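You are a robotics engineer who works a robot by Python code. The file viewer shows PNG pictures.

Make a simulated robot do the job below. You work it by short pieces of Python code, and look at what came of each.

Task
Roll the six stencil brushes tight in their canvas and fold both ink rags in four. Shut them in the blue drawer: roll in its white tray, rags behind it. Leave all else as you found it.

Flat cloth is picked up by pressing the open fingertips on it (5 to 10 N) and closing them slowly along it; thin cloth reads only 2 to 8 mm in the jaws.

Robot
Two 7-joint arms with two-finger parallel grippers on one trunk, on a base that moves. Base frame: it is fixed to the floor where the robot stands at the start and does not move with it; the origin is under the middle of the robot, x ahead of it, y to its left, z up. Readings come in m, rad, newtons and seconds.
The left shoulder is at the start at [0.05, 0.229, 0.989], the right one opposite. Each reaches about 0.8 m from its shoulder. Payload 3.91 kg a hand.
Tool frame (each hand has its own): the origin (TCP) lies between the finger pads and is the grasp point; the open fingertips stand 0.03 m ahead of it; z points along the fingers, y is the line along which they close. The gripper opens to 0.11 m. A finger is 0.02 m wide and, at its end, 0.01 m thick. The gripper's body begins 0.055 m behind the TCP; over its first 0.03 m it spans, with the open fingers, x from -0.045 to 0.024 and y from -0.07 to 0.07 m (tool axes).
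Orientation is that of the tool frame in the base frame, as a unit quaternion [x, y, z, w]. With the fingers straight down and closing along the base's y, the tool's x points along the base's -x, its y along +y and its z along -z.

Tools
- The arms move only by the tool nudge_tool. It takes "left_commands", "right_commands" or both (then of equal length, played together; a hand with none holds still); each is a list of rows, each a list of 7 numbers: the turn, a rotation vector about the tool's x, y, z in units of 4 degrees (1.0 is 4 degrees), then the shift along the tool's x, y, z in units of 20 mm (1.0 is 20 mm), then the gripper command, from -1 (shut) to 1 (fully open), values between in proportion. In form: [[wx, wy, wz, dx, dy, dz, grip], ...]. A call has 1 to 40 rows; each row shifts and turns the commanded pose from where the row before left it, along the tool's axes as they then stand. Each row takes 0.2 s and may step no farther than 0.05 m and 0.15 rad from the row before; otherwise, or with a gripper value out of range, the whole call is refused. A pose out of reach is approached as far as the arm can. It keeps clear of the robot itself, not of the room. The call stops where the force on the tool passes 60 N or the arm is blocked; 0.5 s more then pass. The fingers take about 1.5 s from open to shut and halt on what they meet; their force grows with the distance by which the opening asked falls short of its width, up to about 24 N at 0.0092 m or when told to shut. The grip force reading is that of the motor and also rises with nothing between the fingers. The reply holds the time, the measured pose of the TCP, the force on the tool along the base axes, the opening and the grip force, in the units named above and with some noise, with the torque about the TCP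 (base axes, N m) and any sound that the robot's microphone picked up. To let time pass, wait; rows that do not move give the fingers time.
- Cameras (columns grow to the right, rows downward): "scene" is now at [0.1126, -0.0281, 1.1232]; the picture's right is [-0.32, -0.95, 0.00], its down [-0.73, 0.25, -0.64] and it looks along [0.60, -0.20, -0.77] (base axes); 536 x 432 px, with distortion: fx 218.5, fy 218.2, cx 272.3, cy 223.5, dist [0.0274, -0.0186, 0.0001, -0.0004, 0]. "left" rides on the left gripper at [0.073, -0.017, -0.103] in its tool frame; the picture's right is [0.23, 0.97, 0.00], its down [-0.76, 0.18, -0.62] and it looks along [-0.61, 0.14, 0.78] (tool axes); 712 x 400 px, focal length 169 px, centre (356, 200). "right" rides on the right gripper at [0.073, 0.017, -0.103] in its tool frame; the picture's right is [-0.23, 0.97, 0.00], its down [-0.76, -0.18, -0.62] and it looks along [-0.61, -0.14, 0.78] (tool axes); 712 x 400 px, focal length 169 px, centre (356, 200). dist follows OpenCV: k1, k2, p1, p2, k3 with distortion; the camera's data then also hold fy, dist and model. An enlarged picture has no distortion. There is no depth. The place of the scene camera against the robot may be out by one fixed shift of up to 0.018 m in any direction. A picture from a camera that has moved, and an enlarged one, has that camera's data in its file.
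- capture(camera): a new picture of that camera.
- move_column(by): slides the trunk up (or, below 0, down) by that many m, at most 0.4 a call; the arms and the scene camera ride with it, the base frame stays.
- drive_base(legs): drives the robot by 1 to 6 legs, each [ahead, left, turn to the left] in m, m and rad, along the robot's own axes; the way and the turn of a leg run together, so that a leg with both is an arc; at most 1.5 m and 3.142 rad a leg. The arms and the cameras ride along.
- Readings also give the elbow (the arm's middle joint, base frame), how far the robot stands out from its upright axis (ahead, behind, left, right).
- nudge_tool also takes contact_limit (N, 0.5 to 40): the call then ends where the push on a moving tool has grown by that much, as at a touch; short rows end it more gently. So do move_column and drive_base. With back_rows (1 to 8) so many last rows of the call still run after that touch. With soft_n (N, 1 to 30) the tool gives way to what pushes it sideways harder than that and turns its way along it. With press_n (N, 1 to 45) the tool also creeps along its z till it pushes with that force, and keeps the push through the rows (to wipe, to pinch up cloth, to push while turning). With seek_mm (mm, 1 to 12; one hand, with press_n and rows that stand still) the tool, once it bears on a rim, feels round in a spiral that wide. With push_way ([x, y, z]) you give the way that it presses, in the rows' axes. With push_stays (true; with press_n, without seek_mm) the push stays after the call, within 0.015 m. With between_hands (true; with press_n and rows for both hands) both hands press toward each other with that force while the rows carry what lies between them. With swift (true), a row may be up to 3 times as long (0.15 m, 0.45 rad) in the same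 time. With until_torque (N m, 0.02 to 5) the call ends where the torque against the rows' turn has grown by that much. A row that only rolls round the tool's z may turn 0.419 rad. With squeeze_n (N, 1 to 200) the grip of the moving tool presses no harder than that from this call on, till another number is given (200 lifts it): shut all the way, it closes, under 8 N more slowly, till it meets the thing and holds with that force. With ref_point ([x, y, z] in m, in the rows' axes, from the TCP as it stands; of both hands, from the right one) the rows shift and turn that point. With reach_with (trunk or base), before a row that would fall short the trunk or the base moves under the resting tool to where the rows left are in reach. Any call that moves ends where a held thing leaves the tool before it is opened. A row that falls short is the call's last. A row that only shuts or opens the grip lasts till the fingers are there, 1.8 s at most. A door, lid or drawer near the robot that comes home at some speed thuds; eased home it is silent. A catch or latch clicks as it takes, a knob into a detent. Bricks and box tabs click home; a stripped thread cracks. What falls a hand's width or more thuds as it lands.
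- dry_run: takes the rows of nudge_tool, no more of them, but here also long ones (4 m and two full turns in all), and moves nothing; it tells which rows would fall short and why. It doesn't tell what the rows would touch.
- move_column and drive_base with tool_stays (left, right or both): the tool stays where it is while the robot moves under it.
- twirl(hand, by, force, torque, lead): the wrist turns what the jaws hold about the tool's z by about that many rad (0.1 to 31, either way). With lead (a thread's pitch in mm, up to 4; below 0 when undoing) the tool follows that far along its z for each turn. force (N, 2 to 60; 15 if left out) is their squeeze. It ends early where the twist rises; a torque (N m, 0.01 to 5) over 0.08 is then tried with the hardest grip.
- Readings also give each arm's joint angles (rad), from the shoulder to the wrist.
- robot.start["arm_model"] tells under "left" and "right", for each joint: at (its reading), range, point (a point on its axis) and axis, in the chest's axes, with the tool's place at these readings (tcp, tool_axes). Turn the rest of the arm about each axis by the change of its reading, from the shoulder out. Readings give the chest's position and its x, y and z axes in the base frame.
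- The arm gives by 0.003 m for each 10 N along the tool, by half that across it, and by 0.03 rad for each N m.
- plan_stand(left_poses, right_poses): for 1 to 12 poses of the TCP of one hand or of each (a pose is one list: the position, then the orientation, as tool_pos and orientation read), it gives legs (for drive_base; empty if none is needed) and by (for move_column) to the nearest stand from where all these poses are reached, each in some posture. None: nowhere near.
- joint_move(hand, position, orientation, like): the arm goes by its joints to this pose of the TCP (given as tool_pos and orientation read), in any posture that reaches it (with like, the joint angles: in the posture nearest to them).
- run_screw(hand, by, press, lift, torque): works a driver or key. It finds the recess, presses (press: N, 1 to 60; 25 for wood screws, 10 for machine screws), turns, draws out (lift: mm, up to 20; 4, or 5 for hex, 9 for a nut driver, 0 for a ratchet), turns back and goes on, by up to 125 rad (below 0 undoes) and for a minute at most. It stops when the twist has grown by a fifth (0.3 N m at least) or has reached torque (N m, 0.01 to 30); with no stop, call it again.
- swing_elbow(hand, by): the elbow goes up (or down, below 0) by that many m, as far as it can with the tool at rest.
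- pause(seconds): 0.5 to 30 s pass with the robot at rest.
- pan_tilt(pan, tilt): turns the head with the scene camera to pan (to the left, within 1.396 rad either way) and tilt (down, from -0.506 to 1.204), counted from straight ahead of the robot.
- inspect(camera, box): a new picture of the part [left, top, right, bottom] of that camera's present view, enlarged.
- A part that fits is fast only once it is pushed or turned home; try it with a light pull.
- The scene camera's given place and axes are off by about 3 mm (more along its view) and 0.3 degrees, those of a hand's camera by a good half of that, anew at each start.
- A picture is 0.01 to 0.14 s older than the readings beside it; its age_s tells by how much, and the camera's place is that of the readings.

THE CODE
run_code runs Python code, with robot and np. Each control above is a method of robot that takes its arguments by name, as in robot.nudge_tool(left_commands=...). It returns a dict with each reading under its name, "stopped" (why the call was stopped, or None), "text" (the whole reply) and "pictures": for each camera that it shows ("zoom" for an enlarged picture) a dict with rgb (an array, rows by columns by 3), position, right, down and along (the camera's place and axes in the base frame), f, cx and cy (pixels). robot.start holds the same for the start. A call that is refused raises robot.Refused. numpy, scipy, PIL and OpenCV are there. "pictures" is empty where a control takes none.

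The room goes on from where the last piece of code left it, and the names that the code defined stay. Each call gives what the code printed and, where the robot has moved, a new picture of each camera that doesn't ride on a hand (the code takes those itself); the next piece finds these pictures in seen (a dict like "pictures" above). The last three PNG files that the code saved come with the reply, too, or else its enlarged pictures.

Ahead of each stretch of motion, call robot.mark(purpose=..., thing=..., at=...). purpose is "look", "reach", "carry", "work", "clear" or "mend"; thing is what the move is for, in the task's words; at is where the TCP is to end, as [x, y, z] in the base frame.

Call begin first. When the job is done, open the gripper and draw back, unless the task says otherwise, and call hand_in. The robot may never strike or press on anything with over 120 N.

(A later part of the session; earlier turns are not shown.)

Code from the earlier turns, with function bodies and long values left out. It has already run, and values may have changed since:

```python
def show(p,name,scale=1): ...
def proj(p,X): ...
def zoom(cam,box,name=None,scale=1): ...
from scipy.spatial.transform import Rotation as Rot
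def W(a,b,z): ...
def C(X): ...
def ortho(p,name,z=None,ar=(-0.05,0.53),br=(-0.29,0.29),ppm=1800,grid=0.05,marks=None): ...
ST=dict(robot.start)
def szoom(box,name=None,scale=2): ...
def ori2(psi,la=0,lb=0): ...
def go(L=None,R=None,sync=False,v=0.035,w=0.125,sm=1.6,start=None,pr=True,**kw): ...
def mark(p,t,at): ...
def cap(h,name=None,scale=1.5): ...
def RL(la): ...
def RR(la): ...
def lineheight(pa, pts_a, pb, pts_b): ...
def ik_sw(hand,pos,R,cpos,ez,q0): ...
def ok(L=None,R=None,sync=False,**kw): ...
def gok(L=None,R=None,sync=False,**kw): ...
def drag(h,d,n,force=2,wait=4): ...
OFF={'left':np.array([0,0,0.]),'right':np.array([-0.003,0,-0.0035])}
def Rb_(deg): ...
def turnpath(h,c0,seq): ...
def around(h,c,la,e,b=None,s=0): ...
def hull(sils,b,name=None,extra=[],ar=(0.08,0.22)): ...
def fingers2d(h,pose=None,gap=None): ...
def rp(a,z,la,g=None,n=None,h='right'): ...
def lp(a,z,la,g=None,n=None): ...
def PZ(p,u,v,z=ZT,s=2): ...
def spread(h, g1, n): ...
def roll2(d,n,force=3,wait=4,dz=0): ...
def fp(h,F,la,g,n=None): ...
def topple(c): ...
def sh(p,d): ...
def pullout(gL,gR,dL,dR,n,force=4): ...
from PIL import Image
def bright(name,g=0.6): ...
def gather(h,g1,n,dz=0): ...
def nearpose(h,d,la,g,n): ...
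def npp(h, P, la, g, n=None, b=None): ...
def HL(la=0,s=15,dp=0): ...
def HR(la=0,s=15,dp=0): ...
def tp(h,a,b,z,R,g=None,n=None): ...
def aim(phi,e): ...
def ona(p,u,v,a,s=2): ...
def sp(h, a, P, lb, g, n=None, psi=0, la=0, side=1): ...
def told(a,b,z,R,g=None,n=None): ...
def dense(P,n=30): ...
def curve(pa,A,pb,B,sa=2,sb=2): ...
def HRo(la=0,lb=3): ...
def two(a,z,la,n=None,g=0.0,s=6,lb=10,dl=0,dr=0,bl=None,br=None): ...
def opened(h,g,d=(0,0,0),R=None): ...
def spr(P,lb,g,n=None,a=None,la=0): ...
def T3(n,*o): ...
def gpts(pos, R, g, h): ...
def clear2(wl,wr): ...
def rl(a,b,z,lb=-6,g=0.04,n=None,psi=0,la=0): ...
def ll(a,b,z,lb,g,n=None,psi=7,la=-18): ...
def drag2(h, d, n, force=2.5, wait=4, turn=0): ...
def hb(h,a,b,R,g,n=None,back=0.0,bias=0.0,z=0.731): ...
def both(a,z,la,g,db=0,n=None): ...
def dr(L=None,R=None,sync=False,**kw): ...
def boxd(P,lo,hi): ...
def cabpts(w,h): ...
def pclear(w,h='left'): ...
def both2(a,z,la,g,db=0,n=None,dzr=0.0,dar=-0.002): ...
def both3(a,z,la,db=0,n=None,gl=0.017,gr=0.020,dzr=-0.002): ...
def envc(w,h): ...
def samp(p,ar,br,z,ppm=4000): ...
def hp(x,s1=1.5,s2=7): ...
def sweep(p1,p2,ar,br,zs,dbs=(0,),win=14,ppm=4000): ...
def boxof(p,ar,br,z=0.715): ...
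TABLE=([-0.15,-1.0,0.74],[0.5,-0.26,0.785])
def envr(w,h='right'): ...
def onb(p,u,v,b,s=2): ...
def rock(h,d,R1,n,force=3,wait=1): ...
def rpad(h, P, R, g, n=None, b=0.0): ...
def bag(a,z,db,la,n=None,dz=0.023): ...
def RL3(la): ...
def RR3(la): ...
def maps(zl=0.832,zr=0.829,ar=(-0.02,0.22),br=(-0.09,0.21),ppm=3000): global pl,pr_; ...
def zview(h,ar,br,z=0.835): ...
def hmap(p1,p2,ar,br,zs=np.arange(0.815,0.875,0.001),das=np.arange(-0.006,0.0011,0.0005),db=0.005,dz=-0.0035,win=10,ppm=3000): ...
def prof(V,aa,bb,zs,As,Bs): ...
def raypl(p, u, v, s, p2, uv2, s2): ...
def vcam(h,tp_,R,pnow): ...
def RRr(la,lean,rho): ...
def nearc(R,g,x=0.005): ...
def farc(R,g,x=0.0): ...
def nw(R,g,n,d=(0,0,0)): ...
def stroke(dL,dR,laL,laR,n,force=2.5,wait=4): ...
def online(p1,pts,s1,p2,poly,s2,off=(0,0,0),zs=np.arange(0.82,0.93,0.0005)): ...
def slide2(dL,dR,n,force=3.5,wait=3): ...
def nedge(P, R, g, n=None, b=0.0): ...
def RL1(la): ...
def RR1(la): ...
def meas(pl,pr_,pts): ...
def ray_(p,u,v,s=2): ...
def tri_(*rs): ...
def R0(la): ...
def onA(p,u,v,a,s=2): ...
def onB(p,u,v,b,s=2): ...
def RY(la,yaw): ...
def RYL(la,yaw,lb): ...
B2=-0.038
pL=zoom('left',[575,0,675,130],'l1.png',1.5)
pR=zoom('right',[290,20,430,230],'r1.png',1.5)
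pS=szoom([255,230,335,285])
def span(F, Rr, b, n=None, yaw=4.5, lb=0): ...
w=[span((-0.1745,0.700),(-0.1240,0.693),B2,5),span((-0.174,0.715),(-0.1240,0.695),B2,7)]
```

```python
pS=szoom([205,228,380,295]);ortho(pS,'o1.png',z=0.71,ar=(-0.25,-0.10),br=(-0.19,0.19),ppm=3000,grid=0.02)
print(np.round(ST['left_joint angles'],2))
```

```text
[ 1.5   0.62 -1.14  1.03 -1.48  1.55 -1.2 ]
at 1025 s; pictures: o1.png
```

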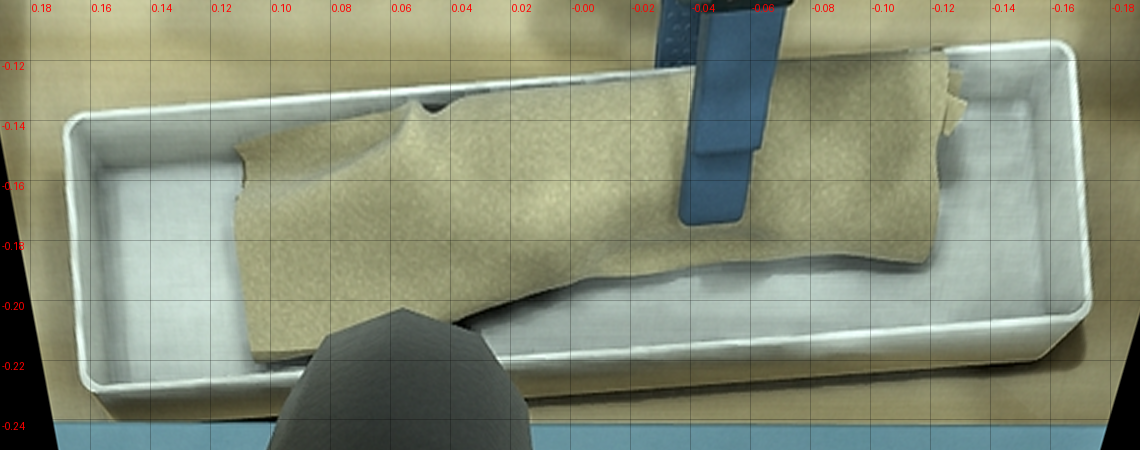

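```python
pl=cap('left')
for (a,b,z,la,lb) in [(-0.13,0.235,0.81,0,45),(-0.13,0.245,0.81,0,50),(-0.12,0.25,0.805,0,55),(-0.13,0.25,0.80,-10,55)]:
    R=ori2(-90,la,lb);w=told(a,b,z,R,0.04)
    v=vcam('left',(a,b,z),R,pl)
    uv=proj(v,np.array([W(-0.175,0.11,0.70),W(-0.15,-0.04,0.72),W(-0.14,-0.12,0.72)]))
    print((a,b,z,la,lb),'cam',C(v['position']),uv.round().tolist(),envr(w,'left'),dr(L=[told(0.0,0.26,0.87,ori2(-90,-8,33),0.04),w]))
```

```text
(-0.13, 0.235, 0.81, 0, 45) cam [-0.1135  0.2778  0.9551] [[383.0, 122.0], [385.0, 27.0], [386.0, -16.0]] [0.111, 0.107, 0.435, 0.039, 0.489, 0.084] (9, 'OK')
(-0.13, 0.245, 0.81, 0, 50) cam [-0.1135  0.3002  0.9508] [[381.0, 126.0], [381.0, 42.0], [381.0, 7.0]] [0.111, 0.11, 0.446, 0.045, 0.5, 0.09] (9, 'OK')
(-0.12, 0.25, 0.805, 0, 55) cam [-0.1035  0.3173  0.9405] [[385.0, 132.0], [382.0, 56.0], [381.0, 27.0]] [0.121, 0.119, 0.451, 0.045, 0.505, 0.085] (9, 'OK')
(-0.13, 0.25, 0.8, -10, 55) cam [-0.1373  0.3173  0.9363] [[392.0, 127.0], [386.0, 51.0], [384.0, 23.0]] [0.11, 0.106, 0.45, 0.039, 0.505, 0.095] (9, 'OK')
at 1025 s; pictures: scene
```

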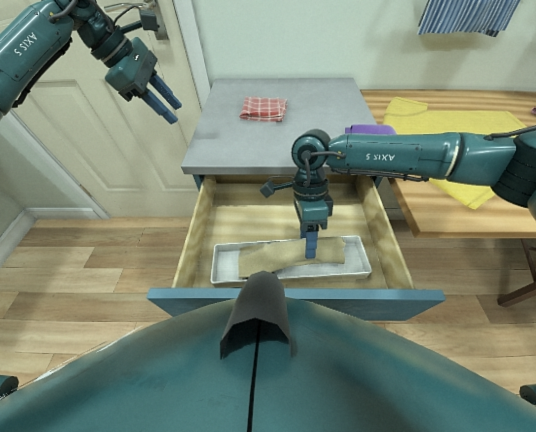

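```python
wl=[told(0.0,0.275,0.87,ori2(-90,-9,38),0.04),told(-0.13,0.255,0.803,ori2(-90,-8,60),0.04)]
print(envr(wl[0],'left'),envr(wl[1],'left'))
mark('look','canvas roll in the tray',wl[-1][0])
r=gok(L=wl,v=0.025,w=0.08)
pl=cap('left');print(C(pl['position']))
bx=boxof(pl,(-0.24,-0.10),(-0.13,0.16),0.71);print(bx)
pL=zoom('left',[max(bx[0],0),max(bx[1],0),bx[2],bx[3]],'l0.png',1.5)
bx2=boxof(pl,(-0.23,-0.12),(0.06,0.13),0.70);print(bx2)
pL2=zoom('left',bx2,'l1.png',1.5);bright('l1.png',0.6)
```

```text
[0.252, 0.254, 0.482, 0.108, 0.534, 0.045] [0.111, 0.11, 0.456, 0.045, 0.511, 0.095]
rows 12 t=1028.1 stop None
  l tip [-0.1301  0.2553  0.8035] err [-0.2  0.3  0.5] 0.2deg F [ 0.1 -0.8  0.2] gap 0.0397 gf 0.0 q [ 0.68  1.38 -0.91  1.92 -0.74  0.99 -1.58]
   ["left joints allow a turn about the tool's z of: [1.396, -4.538]"]
[-0.1322  0.3345  0.9336]
[340, 45, 427, 161]
[354, 111, 418, 149]
at 1028 s; pictures: scene, l0.png, l1.png
```

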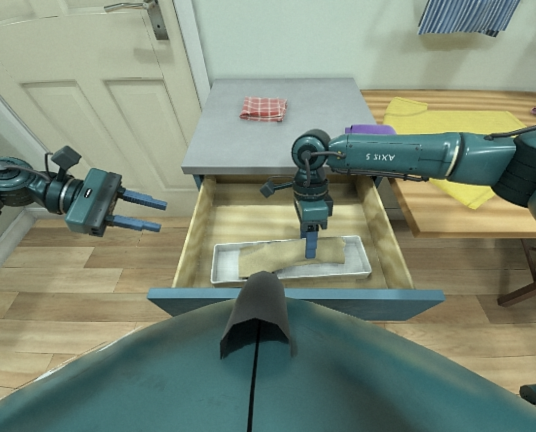

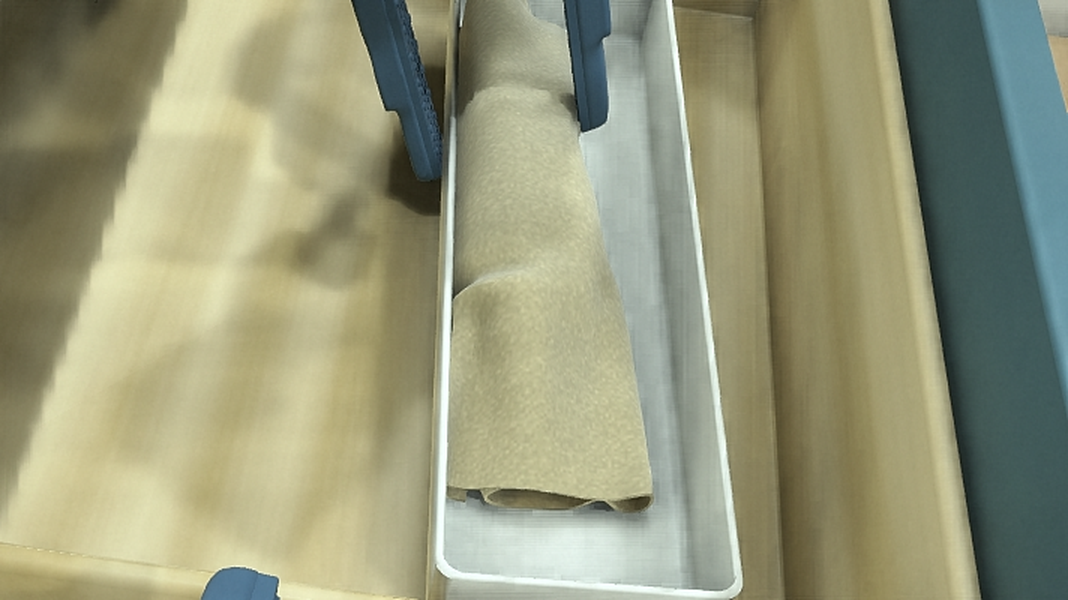

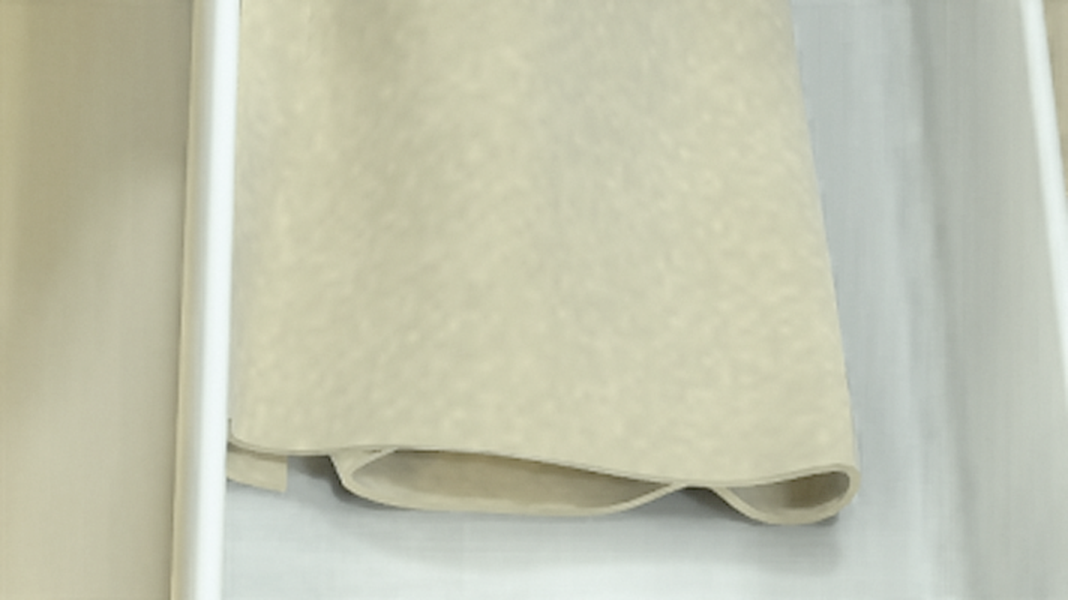

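```python
pL3=zoom('left',[352,20,416,90],'l1.png',1.5);bright('l1.png',0.7)
pS=szoom([315,228,365,272],'s1.png',2)
pR=zoom('right',[300,0,400,120],'r1.png',1.5);bright('r1.png',0.7)
for uv in [(230,440),(285,455),(282,490),(332,458),(355,497),(440,512),(600,512),(680,486),(715,488),(770,522),(840,512),(858,478),(835,465),(700,484),(560,463),(420,447),(300,452)]:
    print(uv,onB(pL2,*uv,0.116,1.5))
```

```text
(230, 440) [-0.1409  0.116   0.6918]
(285, 455) [-0.1474  0.116   0.6905]
(282, 490) [-0.1478  0.116   0.6847]
(332, 458) [-0.1528  0.116   0.691 ]
(355, 497) [-0.1564  0.116   0.6851]
(440, 512) [-0.1666  0.116   0.6845]
(600, 512) [-0.1847  0.116   0.6879]
(680, 486) [-0.1925  0.116   0.6938]
(715, 488) [-0.1964  0.116   0.6942]
(770, 522) [-0.2041  0.116   0.6899]
(840, 512) [-0.2112  0.116   0.693 ]
(858, 478) [-0.2114  0.116   0.6986]
(835, 465) [-0.2083  0.116   0.7002]
(700, 484) [-0.1946  0.116   0.6945]
(560, 463) [-0.1784  0.116   0.6949]
(420, 447) [-0.1624  0.116   0.6946]
(300, 452) [-0.149   0.116   0.6913]
at 1028 s; pictures: l1.png, s1.png, r1.png
```

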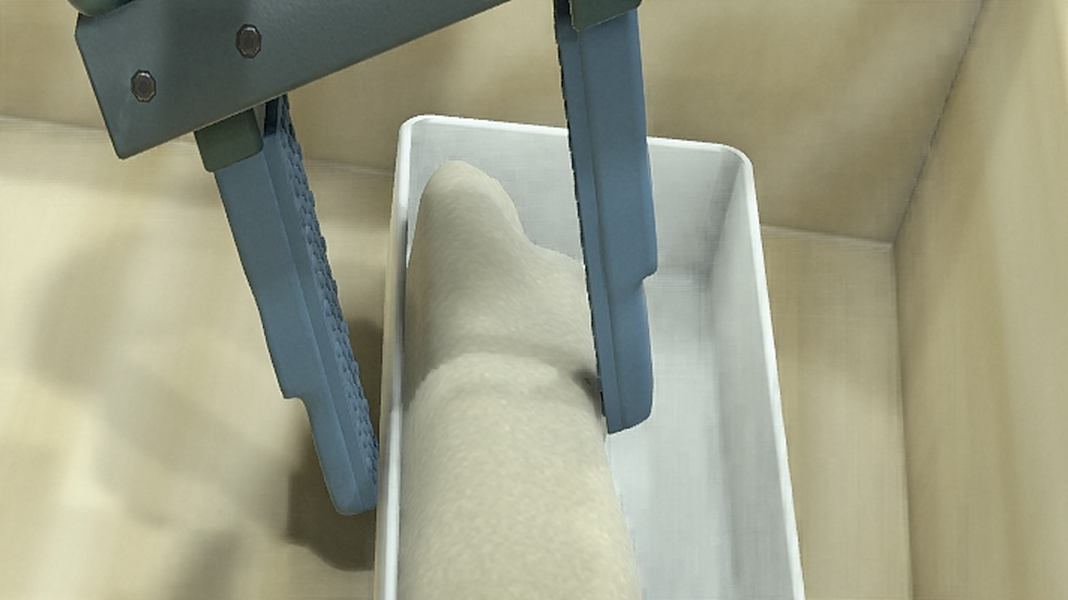

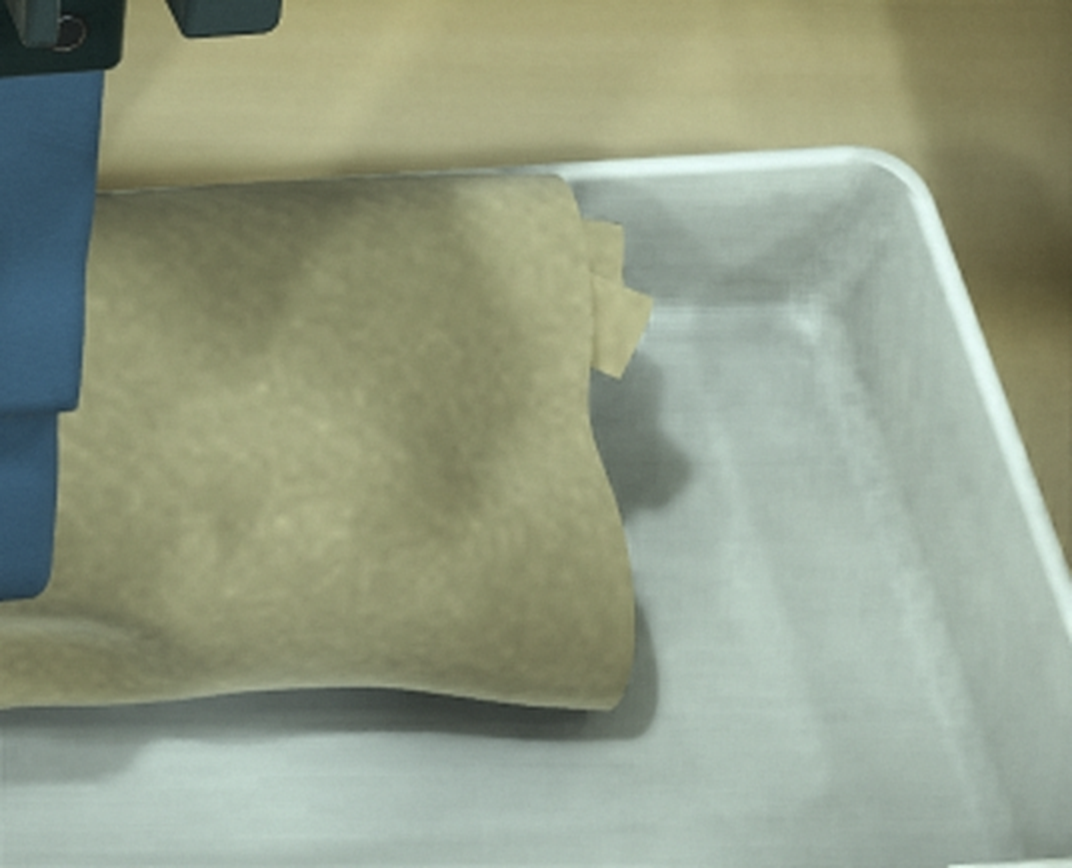

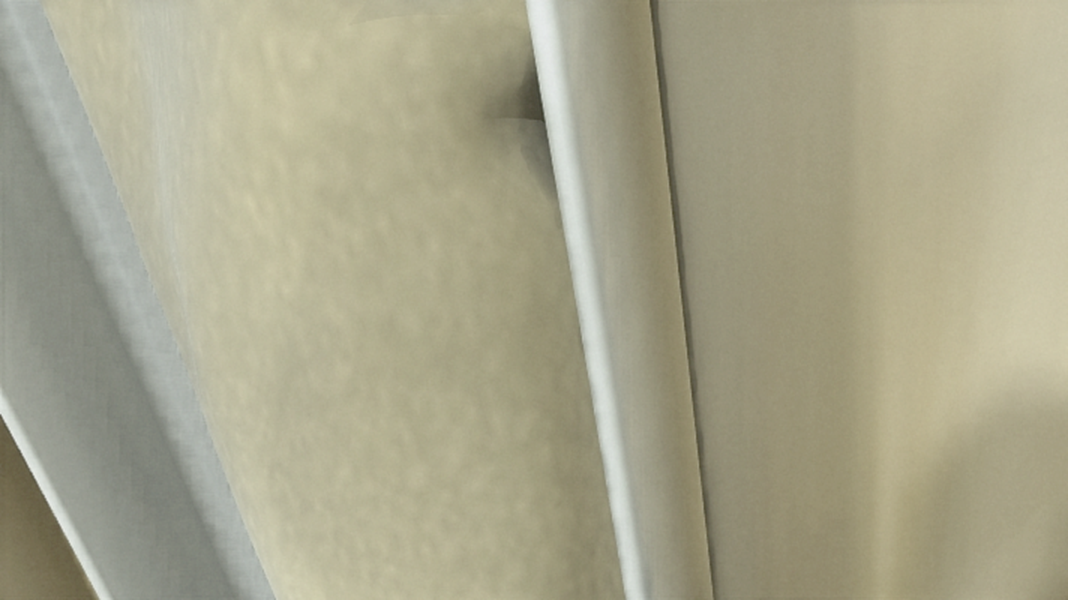

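```python
for uv in [(407,280),(420,200),(440,168),(460,160),(500,182),(525,238),(555,250),(585,263)]:
    print(uv,onB(pL3,*uv,-0.118,1.5))
print('mid')
for uv in [(405,410),(430,372),(480,351),(540,362),(585,385),(605,430)]:
    print(uv,onB(pL3,*uv,-0.03,1.5))
print('tray far corners',onB(pL3,405,122,-0.16,1.5),onB(pL3,748,155,-0.165,1.5))
print('front tip (near edge b=-0.03)',onB(pL3,607,432,-0.030,1.5),'rear tip',onB(pL3,372,510,-0.026,1.5))
for uv in [(565,178),(585,240),(590,400),(620,500),(635,610),(615,710)]:
    print(uv,[PZ(pS,*uv,z,2).round(4).tolist() for z in (0.70,0.715,0.73)])
```

```text
(407, 280) [-0.124  -0.118   0.7043]
(420, 200) [-0.125  -0.118   0.7215]
(440, 168) [-0.1291 -0.118   0.7284]
(460, 160) [-0.1337 -0.118   0.7305]
(500, 182) [-0.1443 -0.118   0.7273]
(525, 238) [-0.1528 -0.118   0.7167]
(555, 250) [-0.1609 -0.118   0.7151]
(585, 263) [-0.1692 -0.118   0.7132]
mid
(405, 410) [-0.1283 -0.03    0.724 ]
(430, 372) [-0.1329 -0.03    0.7323]
(480, 351) [-0.1432 -0.03    0.7377]
(540, 362) [-0.1566 -0.03    0.7371]
(585, 385) [-0.1674 -0.03    0.7339]
(605, 430) [-0.1741 -0.03    0.7255]
tray far corners [-0.1181 -0.16    0.718 ] [-0.21   -0.165   0.7188]
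front tip (near edge b=-0.03) [-0.1746 -0.03    0.7251] rear tip [-0.1233 -0.026   0.7038]
(565, 178) [[-0.1114, -0.1292, 0.7], [-0.1212, -0.1235, 0.715], [-0.1311, -0.1179, 0.73]]
(585, 240) [[-0.1203, -0.1299, 0.7], [-0.1299, -0.1243, 0.715], [-0.1394, -0.1186, 0.73]]
(590, 400) [[-0.1426, -0.1263, 0.7], [-0.1514, -0.1208, 0.715], [-0.1601, -0.1152, 0.73]]
(620, 500) [[-0.156, -0.1272, 0.7], [-0.1643, -0.1217, 0.715], [-0.1726, -0.1161, 0.73]]
(635, 610) [[-0.1702, -0.1262, 0.7], [-0.178, -0.1206, 0.715], [-0.1858, -0.1151, 0.73]]
(615, 710) [[-0.1827, -0.1215, 0.7], [-0.1901, -0.1161, 0.715], [-0.1975, -0.1107, 0.73]]
at 1028 s; pictures: none, as the robot has not moved
```

```python
print(robot.start.keys())
sp0=robot.start['pictures']['scene'] if 'pictures' in robot.start else None
print({k:(v if k!='rgb' else v.shape) for k,v in sp0.items()})
show(sp0,'st.png',2)
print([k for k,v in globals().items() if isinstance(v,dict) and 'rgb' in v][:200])
```

```text
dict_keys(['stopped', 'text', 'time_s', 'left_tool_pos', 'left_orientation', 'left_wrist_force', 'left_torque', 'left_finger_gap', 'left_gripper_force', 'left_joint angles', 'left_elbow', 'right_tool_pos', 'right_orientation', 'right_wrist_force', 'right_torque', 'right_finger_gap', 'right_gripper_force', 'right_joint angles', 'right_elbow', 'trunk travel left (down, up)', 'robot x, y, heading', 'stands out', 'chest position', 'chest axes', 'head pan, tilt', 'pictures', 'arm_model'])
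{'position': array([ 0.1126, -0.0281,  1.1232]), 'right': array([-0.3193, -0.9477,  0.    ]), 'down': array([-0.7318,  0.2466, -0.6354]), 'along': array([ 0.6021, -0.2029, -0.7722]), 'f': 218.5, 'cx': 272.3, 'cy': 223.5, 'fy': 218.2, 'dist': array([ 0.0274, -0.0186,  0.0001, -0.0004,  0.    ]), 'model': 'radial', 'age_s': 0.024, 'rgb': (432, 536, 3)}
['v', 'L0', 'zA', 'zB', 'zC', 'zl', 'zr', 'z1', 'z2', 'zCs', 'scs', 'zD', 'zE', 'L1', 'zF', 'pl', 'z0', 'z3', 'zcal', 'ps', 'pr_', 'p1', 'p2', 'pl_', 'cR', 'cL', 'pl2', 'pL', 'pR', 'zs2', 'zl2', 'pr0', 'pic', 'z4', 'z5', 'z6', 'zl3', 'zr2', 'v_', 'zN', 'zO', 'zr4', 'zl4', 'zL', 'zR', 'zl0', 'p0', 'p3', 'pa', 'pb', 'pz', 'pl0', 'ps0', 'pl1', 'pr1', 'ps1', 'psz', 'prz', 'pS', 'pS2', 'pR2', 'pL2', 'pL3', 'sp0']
at 1028 s; pictures: st.png
```

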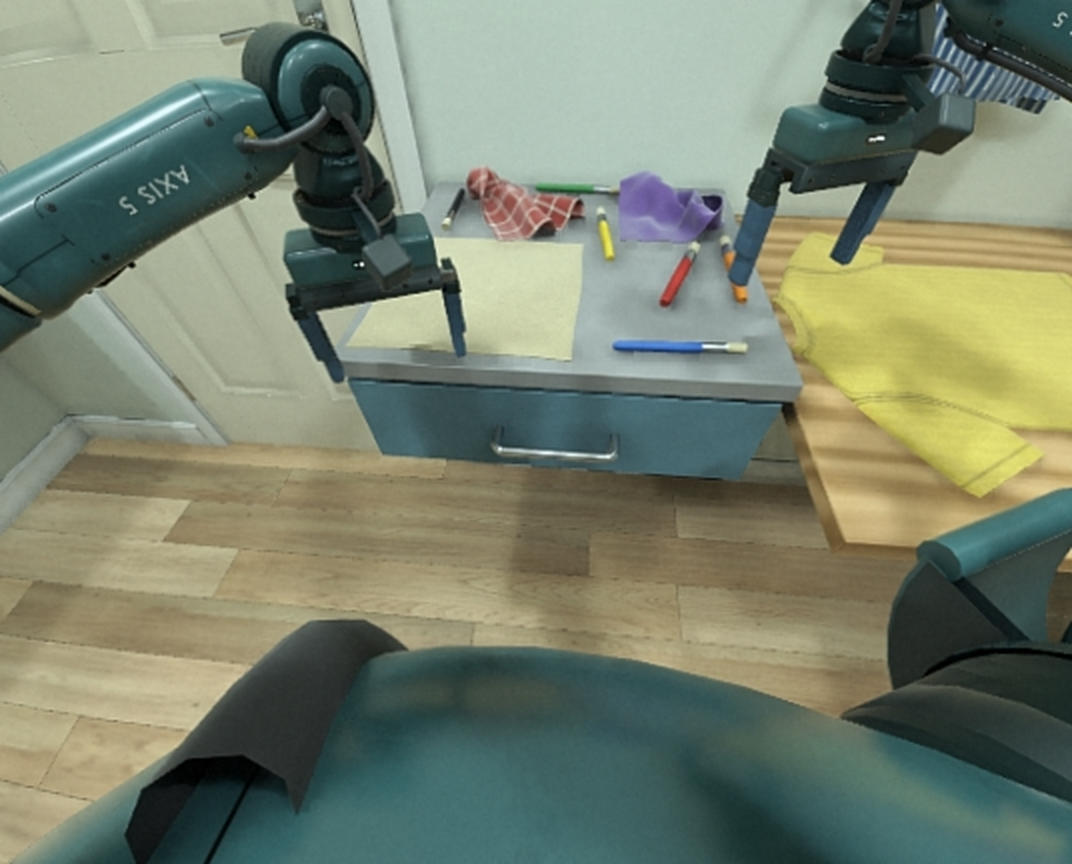

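```python
P=[PZ(sp0,u,v,0.823,2) for u,v in[(346,345),(571,360),(583,244),(436,238)]]
print(np.round(P,3),np.linalg.norm(P[0]-P[1]),np.linalg.norm(P[1]-P[2]))
Q=[PZ(sp0,u,v,0.829,2) for u,v in[(613,346),(747,348)]];print(np.linalg.norm(Q[0]-Q[1]))
im=Image.fromarray(sp0['rgb']).crop((295,110,385,185)).resize((1080,900),Image.BICUBIC);im.save('st.png')
```

```text
[[ 0.021  0.236  0.823]
 [ 0.017 -0.011  0.823]
 [ 0.275 -0.015  0.823]
 [ 0.274  0.198  0.823]] 0.2466628766069214 0.2585420348518339
0.14227720691799223
at 1028 s; pictures: st.png
```

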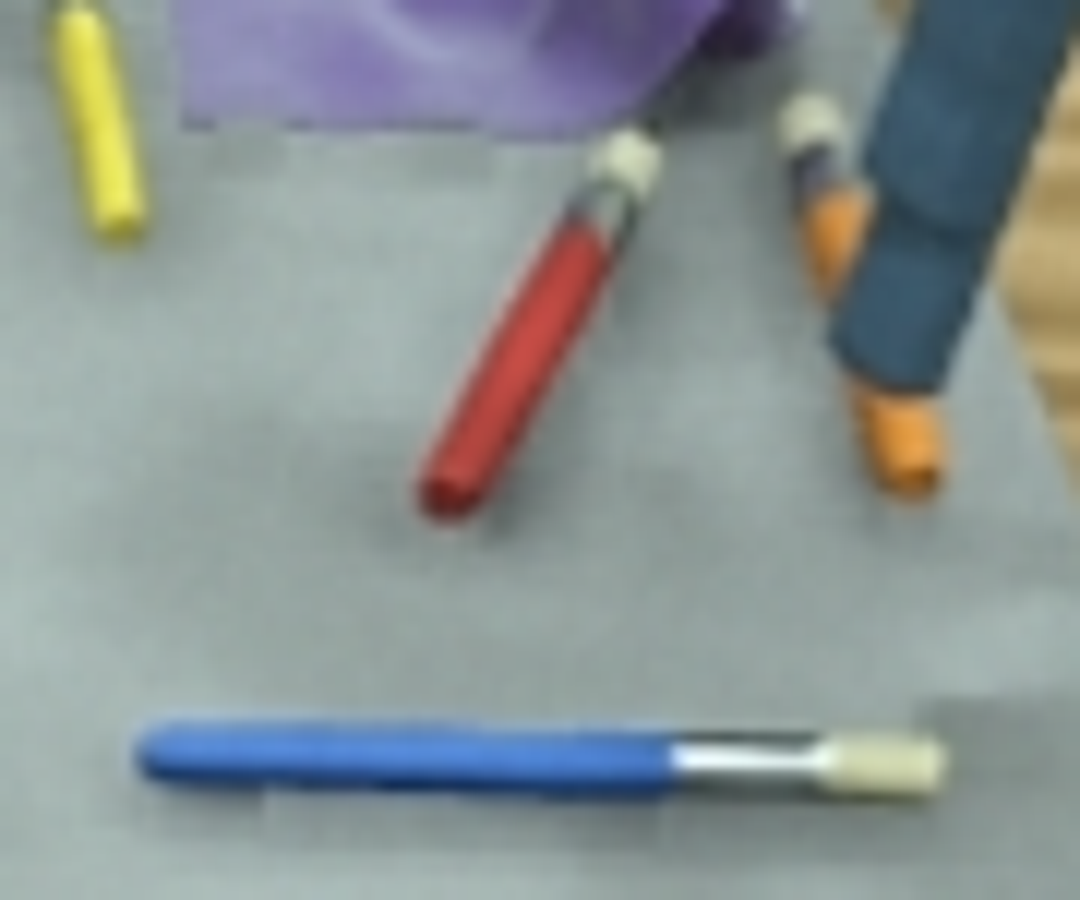

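```python
print('TABLE',TABLE)
pr_=cap('right')
w0=[span((-0.180,0.722),(-0.120,0.700),B2,3),told(-0.15,-0.045,0.775,RYL(10,3,-8),0.06),told(-0.135,-0.17,0.825,ori2(90,0,-40),0.05)]
for (a,b,z,la,lb) in [(-0.13,-0.25,0.812,0,-60),(-0.12,-0.25,0.812,5,-60),(-0.13,-0.265,0.815,5,-65)]:
    R=ori2(90,la,lb);w=told(a,b,z,R,0.05)
    v=vcam('right',(a,b,z),R,pr_)
    uv=proj(v,np.array([W(-0.15,-0.115,0.70),W(-0.15,0.04,0.72)]))
    print((a,b,z,la,lb),'cam',C(v['position']),uv.round().tolist(),envr(w),dr(R=w0+[w],v=0.025,w=0.09))
print([envr(x) for x in w0])
```

```text
TABLE ([-0.15, -1.0, 0.74], [0.5, -0.26, 0.785])
(-0.13, -0.25, 0.812, 0, -60) cam [-0.1131 -0.3292  0.9418] [[350.0, 142.0], [340.0, 76.0]] [0.107, 0.107, 0.048, 0.453, 0.019, 0.082] (18, 'OK')
(-0.12, -0.25, 0.812, 5, -60) cam [-0.0918 -0.3292  0.9399] [[350.0, 143.0], [339.0, 77.0]] [0.116, 0.116, 0.046, 0.452, 0.016, 0.07] (18, 'OK')
(-0.13, -0.265, 0.815, 5, -65) cam [-0.1025 -0.3552  0.9355] [[356.0, 145.0], [347.0, 87.0]] [0.11, 0.115, 0.06, 0.468, 0.017, 0.089] (19, 'OK')
[[0.08, 0.067, 0.124, 0.144, 0.177, 0.033], [0.08, 0.069, 0.127, 0.209, 0.17, 0.066], [0.103, 0.099, 0.054, 0.372, 0.072, 0.076]]
at 1028 s; pictures: scene
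```

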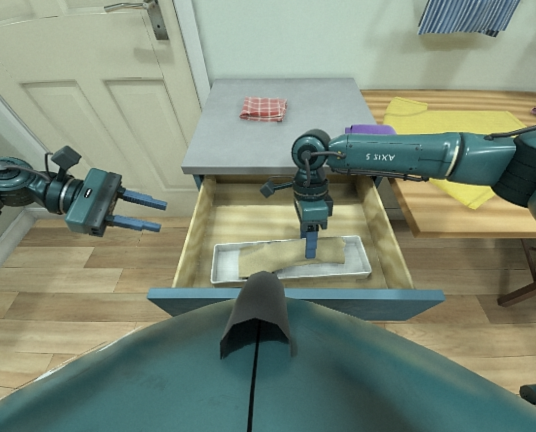

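```python
w=w0+[told(-0.14,-0.262,0.819,ori2(90,0,-64),0.05)]
print(envr(w[-1]))
mark('clear','canvas roll',w[-1][0])
r=gok(R=w,v=0.025,w=0.09)
pr_=cap('right');print(C(pr_['position']))
bx=boxof(pr_,(-0.23,-0.10),(-0.16,0.13),0.71);print(bx)
pR=zoom('right',[max(bx[0],0),max(bx[1],0),bx[2],bx[3]],'r0.png',1.5)
bx2=boxof(pr_,(-0.20,-0.11),(-0.135,-0.06),0.705);print(bx2)
pR2=zoom('right',bx2,'r1.png',1.5);bright('r1.png',0.55)
pS=szoom([205,228,380,295],'s0.png')
```

```text
[0.1, 0.107, 0.062, 0.466, 0.025, 0.1]
rows 19 t=1032.2 stop None
  r tip [-0.1396 -0.2628  0.819 ] err [ 0.2 -0.8  0. ] 0.4deg F [-1.3 -0.2  0.3] gap 0.0496 gf 0.1 q [ 1.09  1.5  -1.37  1.68 -0.47  1.27 -1.74]
   ["right joints allow a turn about the tool's z of: [4.712, -1.222]"]
[-0.1232 -0.35    0.943 ]
[313, 62, 386, 170]
[328, 117, 378, 158]
at 1032 s; pictures: scene, r0.png, r1.png, s0.png
```

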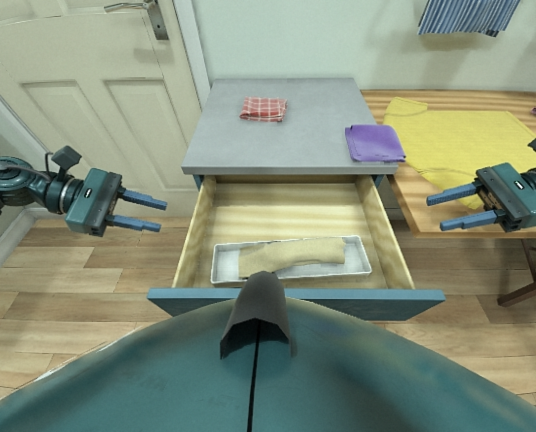

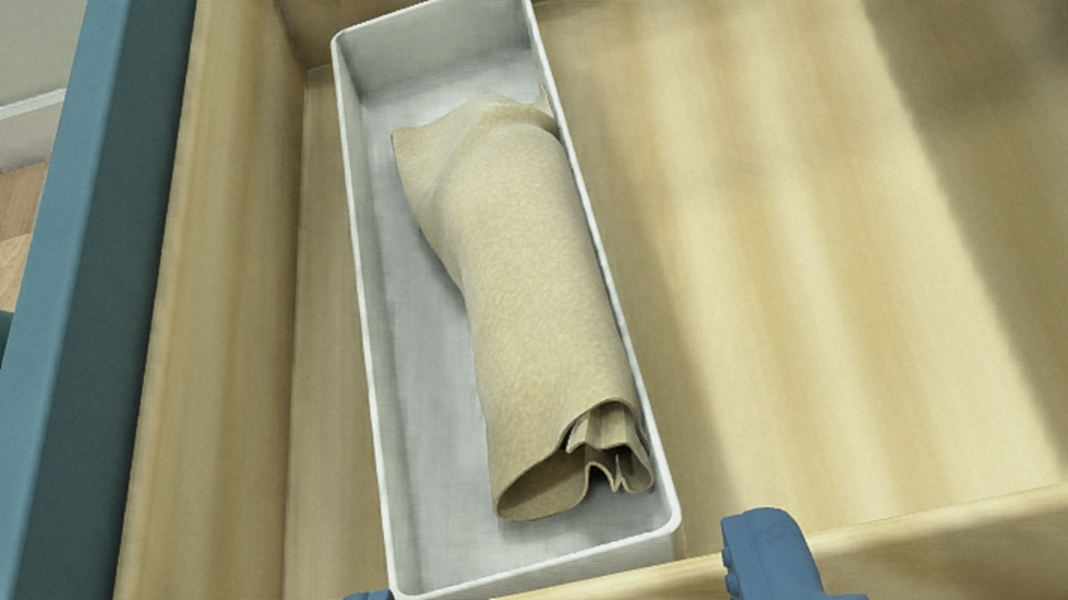

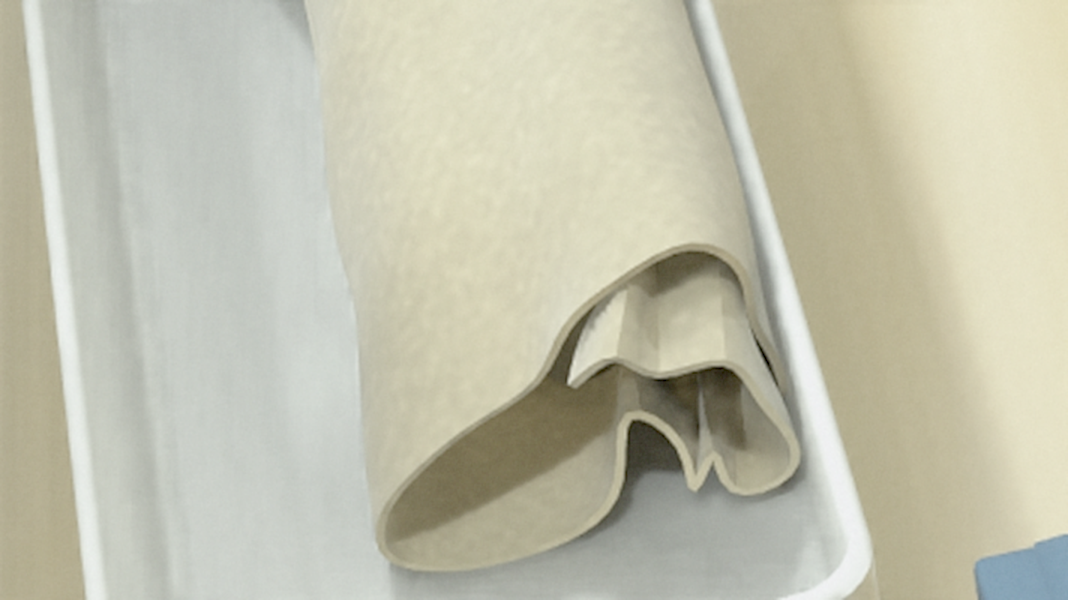

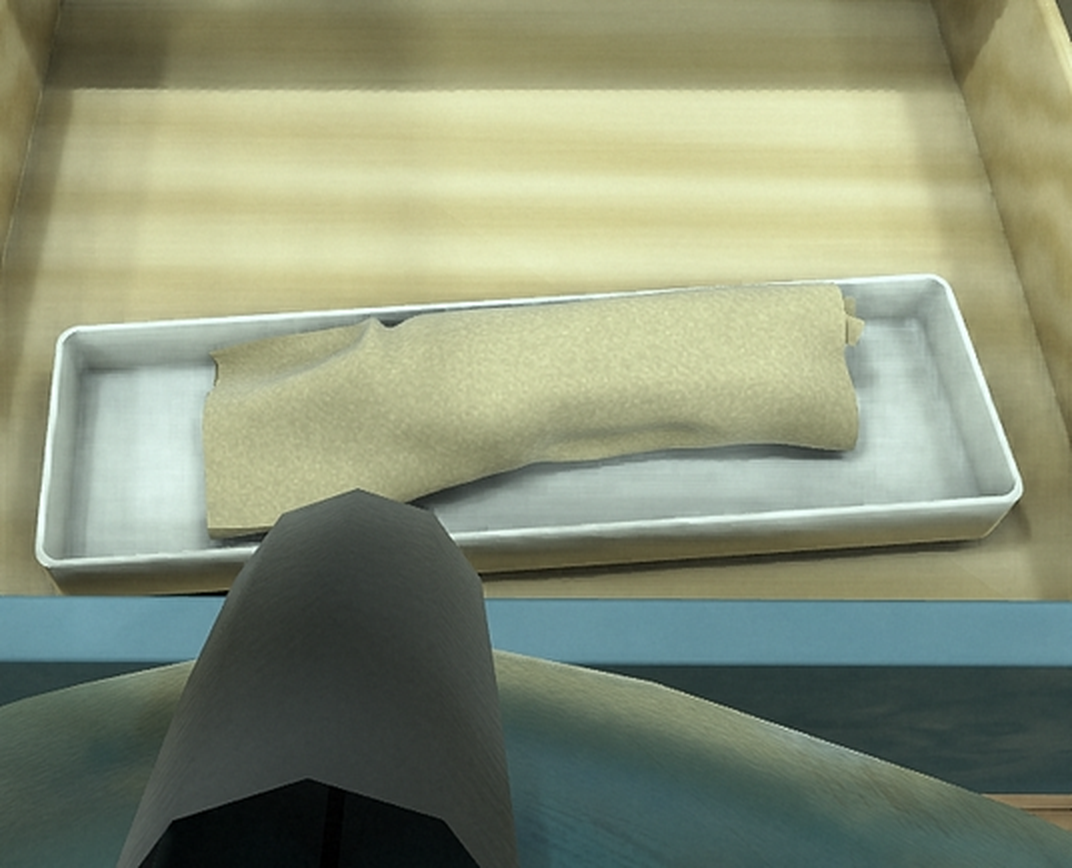

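```python
print(OFF, robot.start['arm_model']['left']['range'])
def LY(la,lb=0,yaw=0): return Rot.from_euler('z',yaw,degrees=True).as_matrix()@ori2(-90,la,lb)
pre=[told(-0.13,0.15,0.83,LY(0,35),0.02),told(-0.12,0.0,0.78,LY(5,8),0.0),told(-0.17,-0.03,0.72,LY(8,4),0.0)]
for la in (25,35,45,55):
    for lb in (0,10):
        w=told(-0.195,-0.035,0.718,LY(la,lb),0.02)
        print(la,lb,envr(w,'left'),dr(L=pre+[w],v=0.04,w=0.14))
```

```text
{'left': array([0., 0., 0.]), 'right': array([-0.003 ,  0.    , -0.0035])} [[-1.15192, 2.96706], [-0.40143, 2.56563], [-2.56563, 2.56563], [0.03491, 2.51327], [-2.86234, 2.86234], [-2.00713, 2.00713], [-3.00197, 3.00197]]
25 0 [0.057, 0.044, 0.081, 0.194, 0.129, 0.07] (14, 'OK')
25 10 [0.057, 0.044, 0.108, 0.178, 0.154, 0.069] (14, 'OK')
35 0 [0.06, 0.047, 0.075, 0.194, 0.127, 0.051] (15, 'OK')
35 10 [0.059, 0.046, 0.1, 0.175, 0.151, 0.051] (15, 'OK')
45 0 [0.062, 0.049, 0.072, 0.194, 0.127, 0.013] (16, 'OK')
45 10 [0.061, 0.048, 0.095, 0.171, 0.149, 0.013] (16, 'OK')
55 0 [0.066, 0.053, 0.072, 0.194, 0.127, 0.0] (18, 'OK')
55 10 [0.064, 0.051, 0.094, 0.163, 0.149, 0.0] (18, 'OK')
at 1032 s; pictures: scene
```

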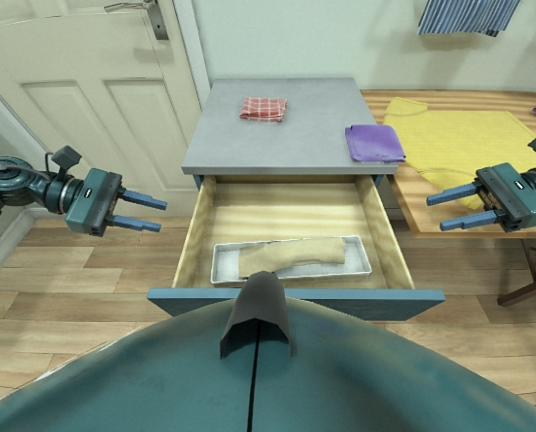

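```python
BLf=-0.028
w=[told(-0.125,0.17,0.825,LY(-2,40),0.02),told(-0.108,0.02,0.775,LY(3,10),0.0),told(-0.106,BLf,0.735,LY(5,3),0.0),told(-0.106,BLf,0.701,LY(5,3),0.0)]
print([envr(x,'left') for x in w])
mark('reach','white tray',w[-1][0])
r=gok(L=w,v=0.025,w=0.1)
w=[told(-0.163,BLf,0.701,LY(7,3),0.0,12)]
mark('work','white tray',w[-1][0])
r=gok(L=w,contact_limit=2.0)
pR=zoom('right',[290,62,386,170],'r0.png',1.5)
pS=szoom([205,228,380,305],'s0.png')
```

```text
[[0.112, 0.121, 0.372, 0.053, 0.425, 0.071], [0.121, 0.123, 0.202, 0.145, 0.238, 0.037], [0.111, 0.107, 0.12, 0.187, 0.157, 0.027], [0.107, 0.095, 0.099, 0.183, 0.145, 0.026]]
rows 17 t=1036.0 stop None
  l tip [-0.1064 -0.0287  0.7005] err [-0.3 -0.6 -0.5] 0.2deg F [ 0.4 -0.6 -0.1] gap 0.0000 gf 18.9 q [ 1.29  0.07 -1.51  1.43 -1.76  1.54 -0.22]
   ["left joints allow a turn about the tool's z of: [2.793, -3.491]"]
rows 14 t=1039.4 stop stopped in row 14 (left hand): the force on the tool changed by as much as was asked; the commanded pose now lies on the row's line, as far along as the tool got
  l tip [-0.1597 -0.0276  0.7021] err [3.3 0.5 1.1] 0.1deg F [ 0.  -0.5  0. ] gap 0.0000 gf 18.5 q [ 1.26  0.11 -1.52  1.62 -1.75  1.55 -0.07]
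   ["left joints allow a turn about the tool's z of: [2.793, -3.142]", "stopped in row 14 (left hand): the force on the tool changed by as much as was asked; the commanded pose now lies on the row's line, as far along as the tool got"]
at 1040 s; pictures: scene, r0.png, s0.png
```

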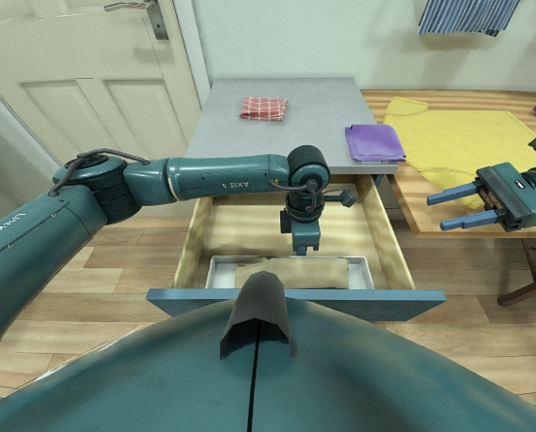

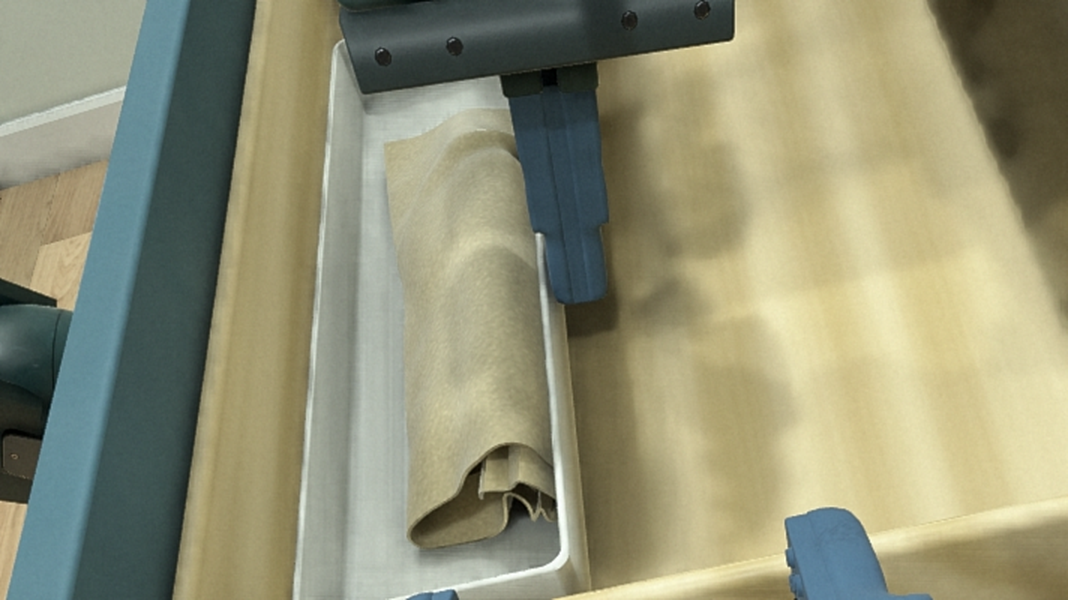

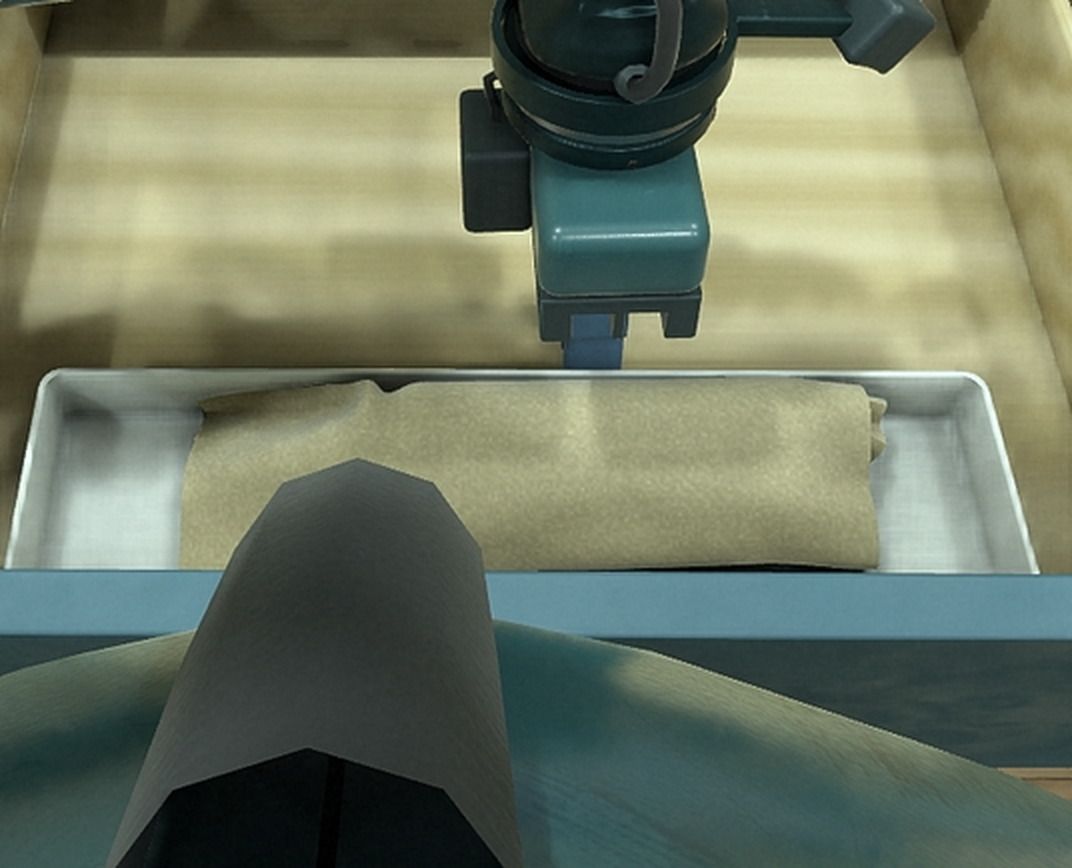

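```python
bx2=boxof(cap('right'),(-0.25,-0.16),(-0.135,-0.06),0.705);print(bx2)
pR2=zoom('right',bx2,'r1.png',1.5);bright('r1.png',0.55)
pL=zoom('left',[250,0,480,230],'l0.png',1.5);bright('l0.png',0.7)
ortho(pS,'o1.png',z=0.714,ar=(-0.26,-0.14),br=(-0.19,0.19),ppm=3000,grid=0.02)
print(C(pL['position']))
```

```text
[304, 123, 351, 163]
[-0.1266 -0.093   0.8357]
at 1040 s; pictures: r1.png, l0.png, o1.png
```

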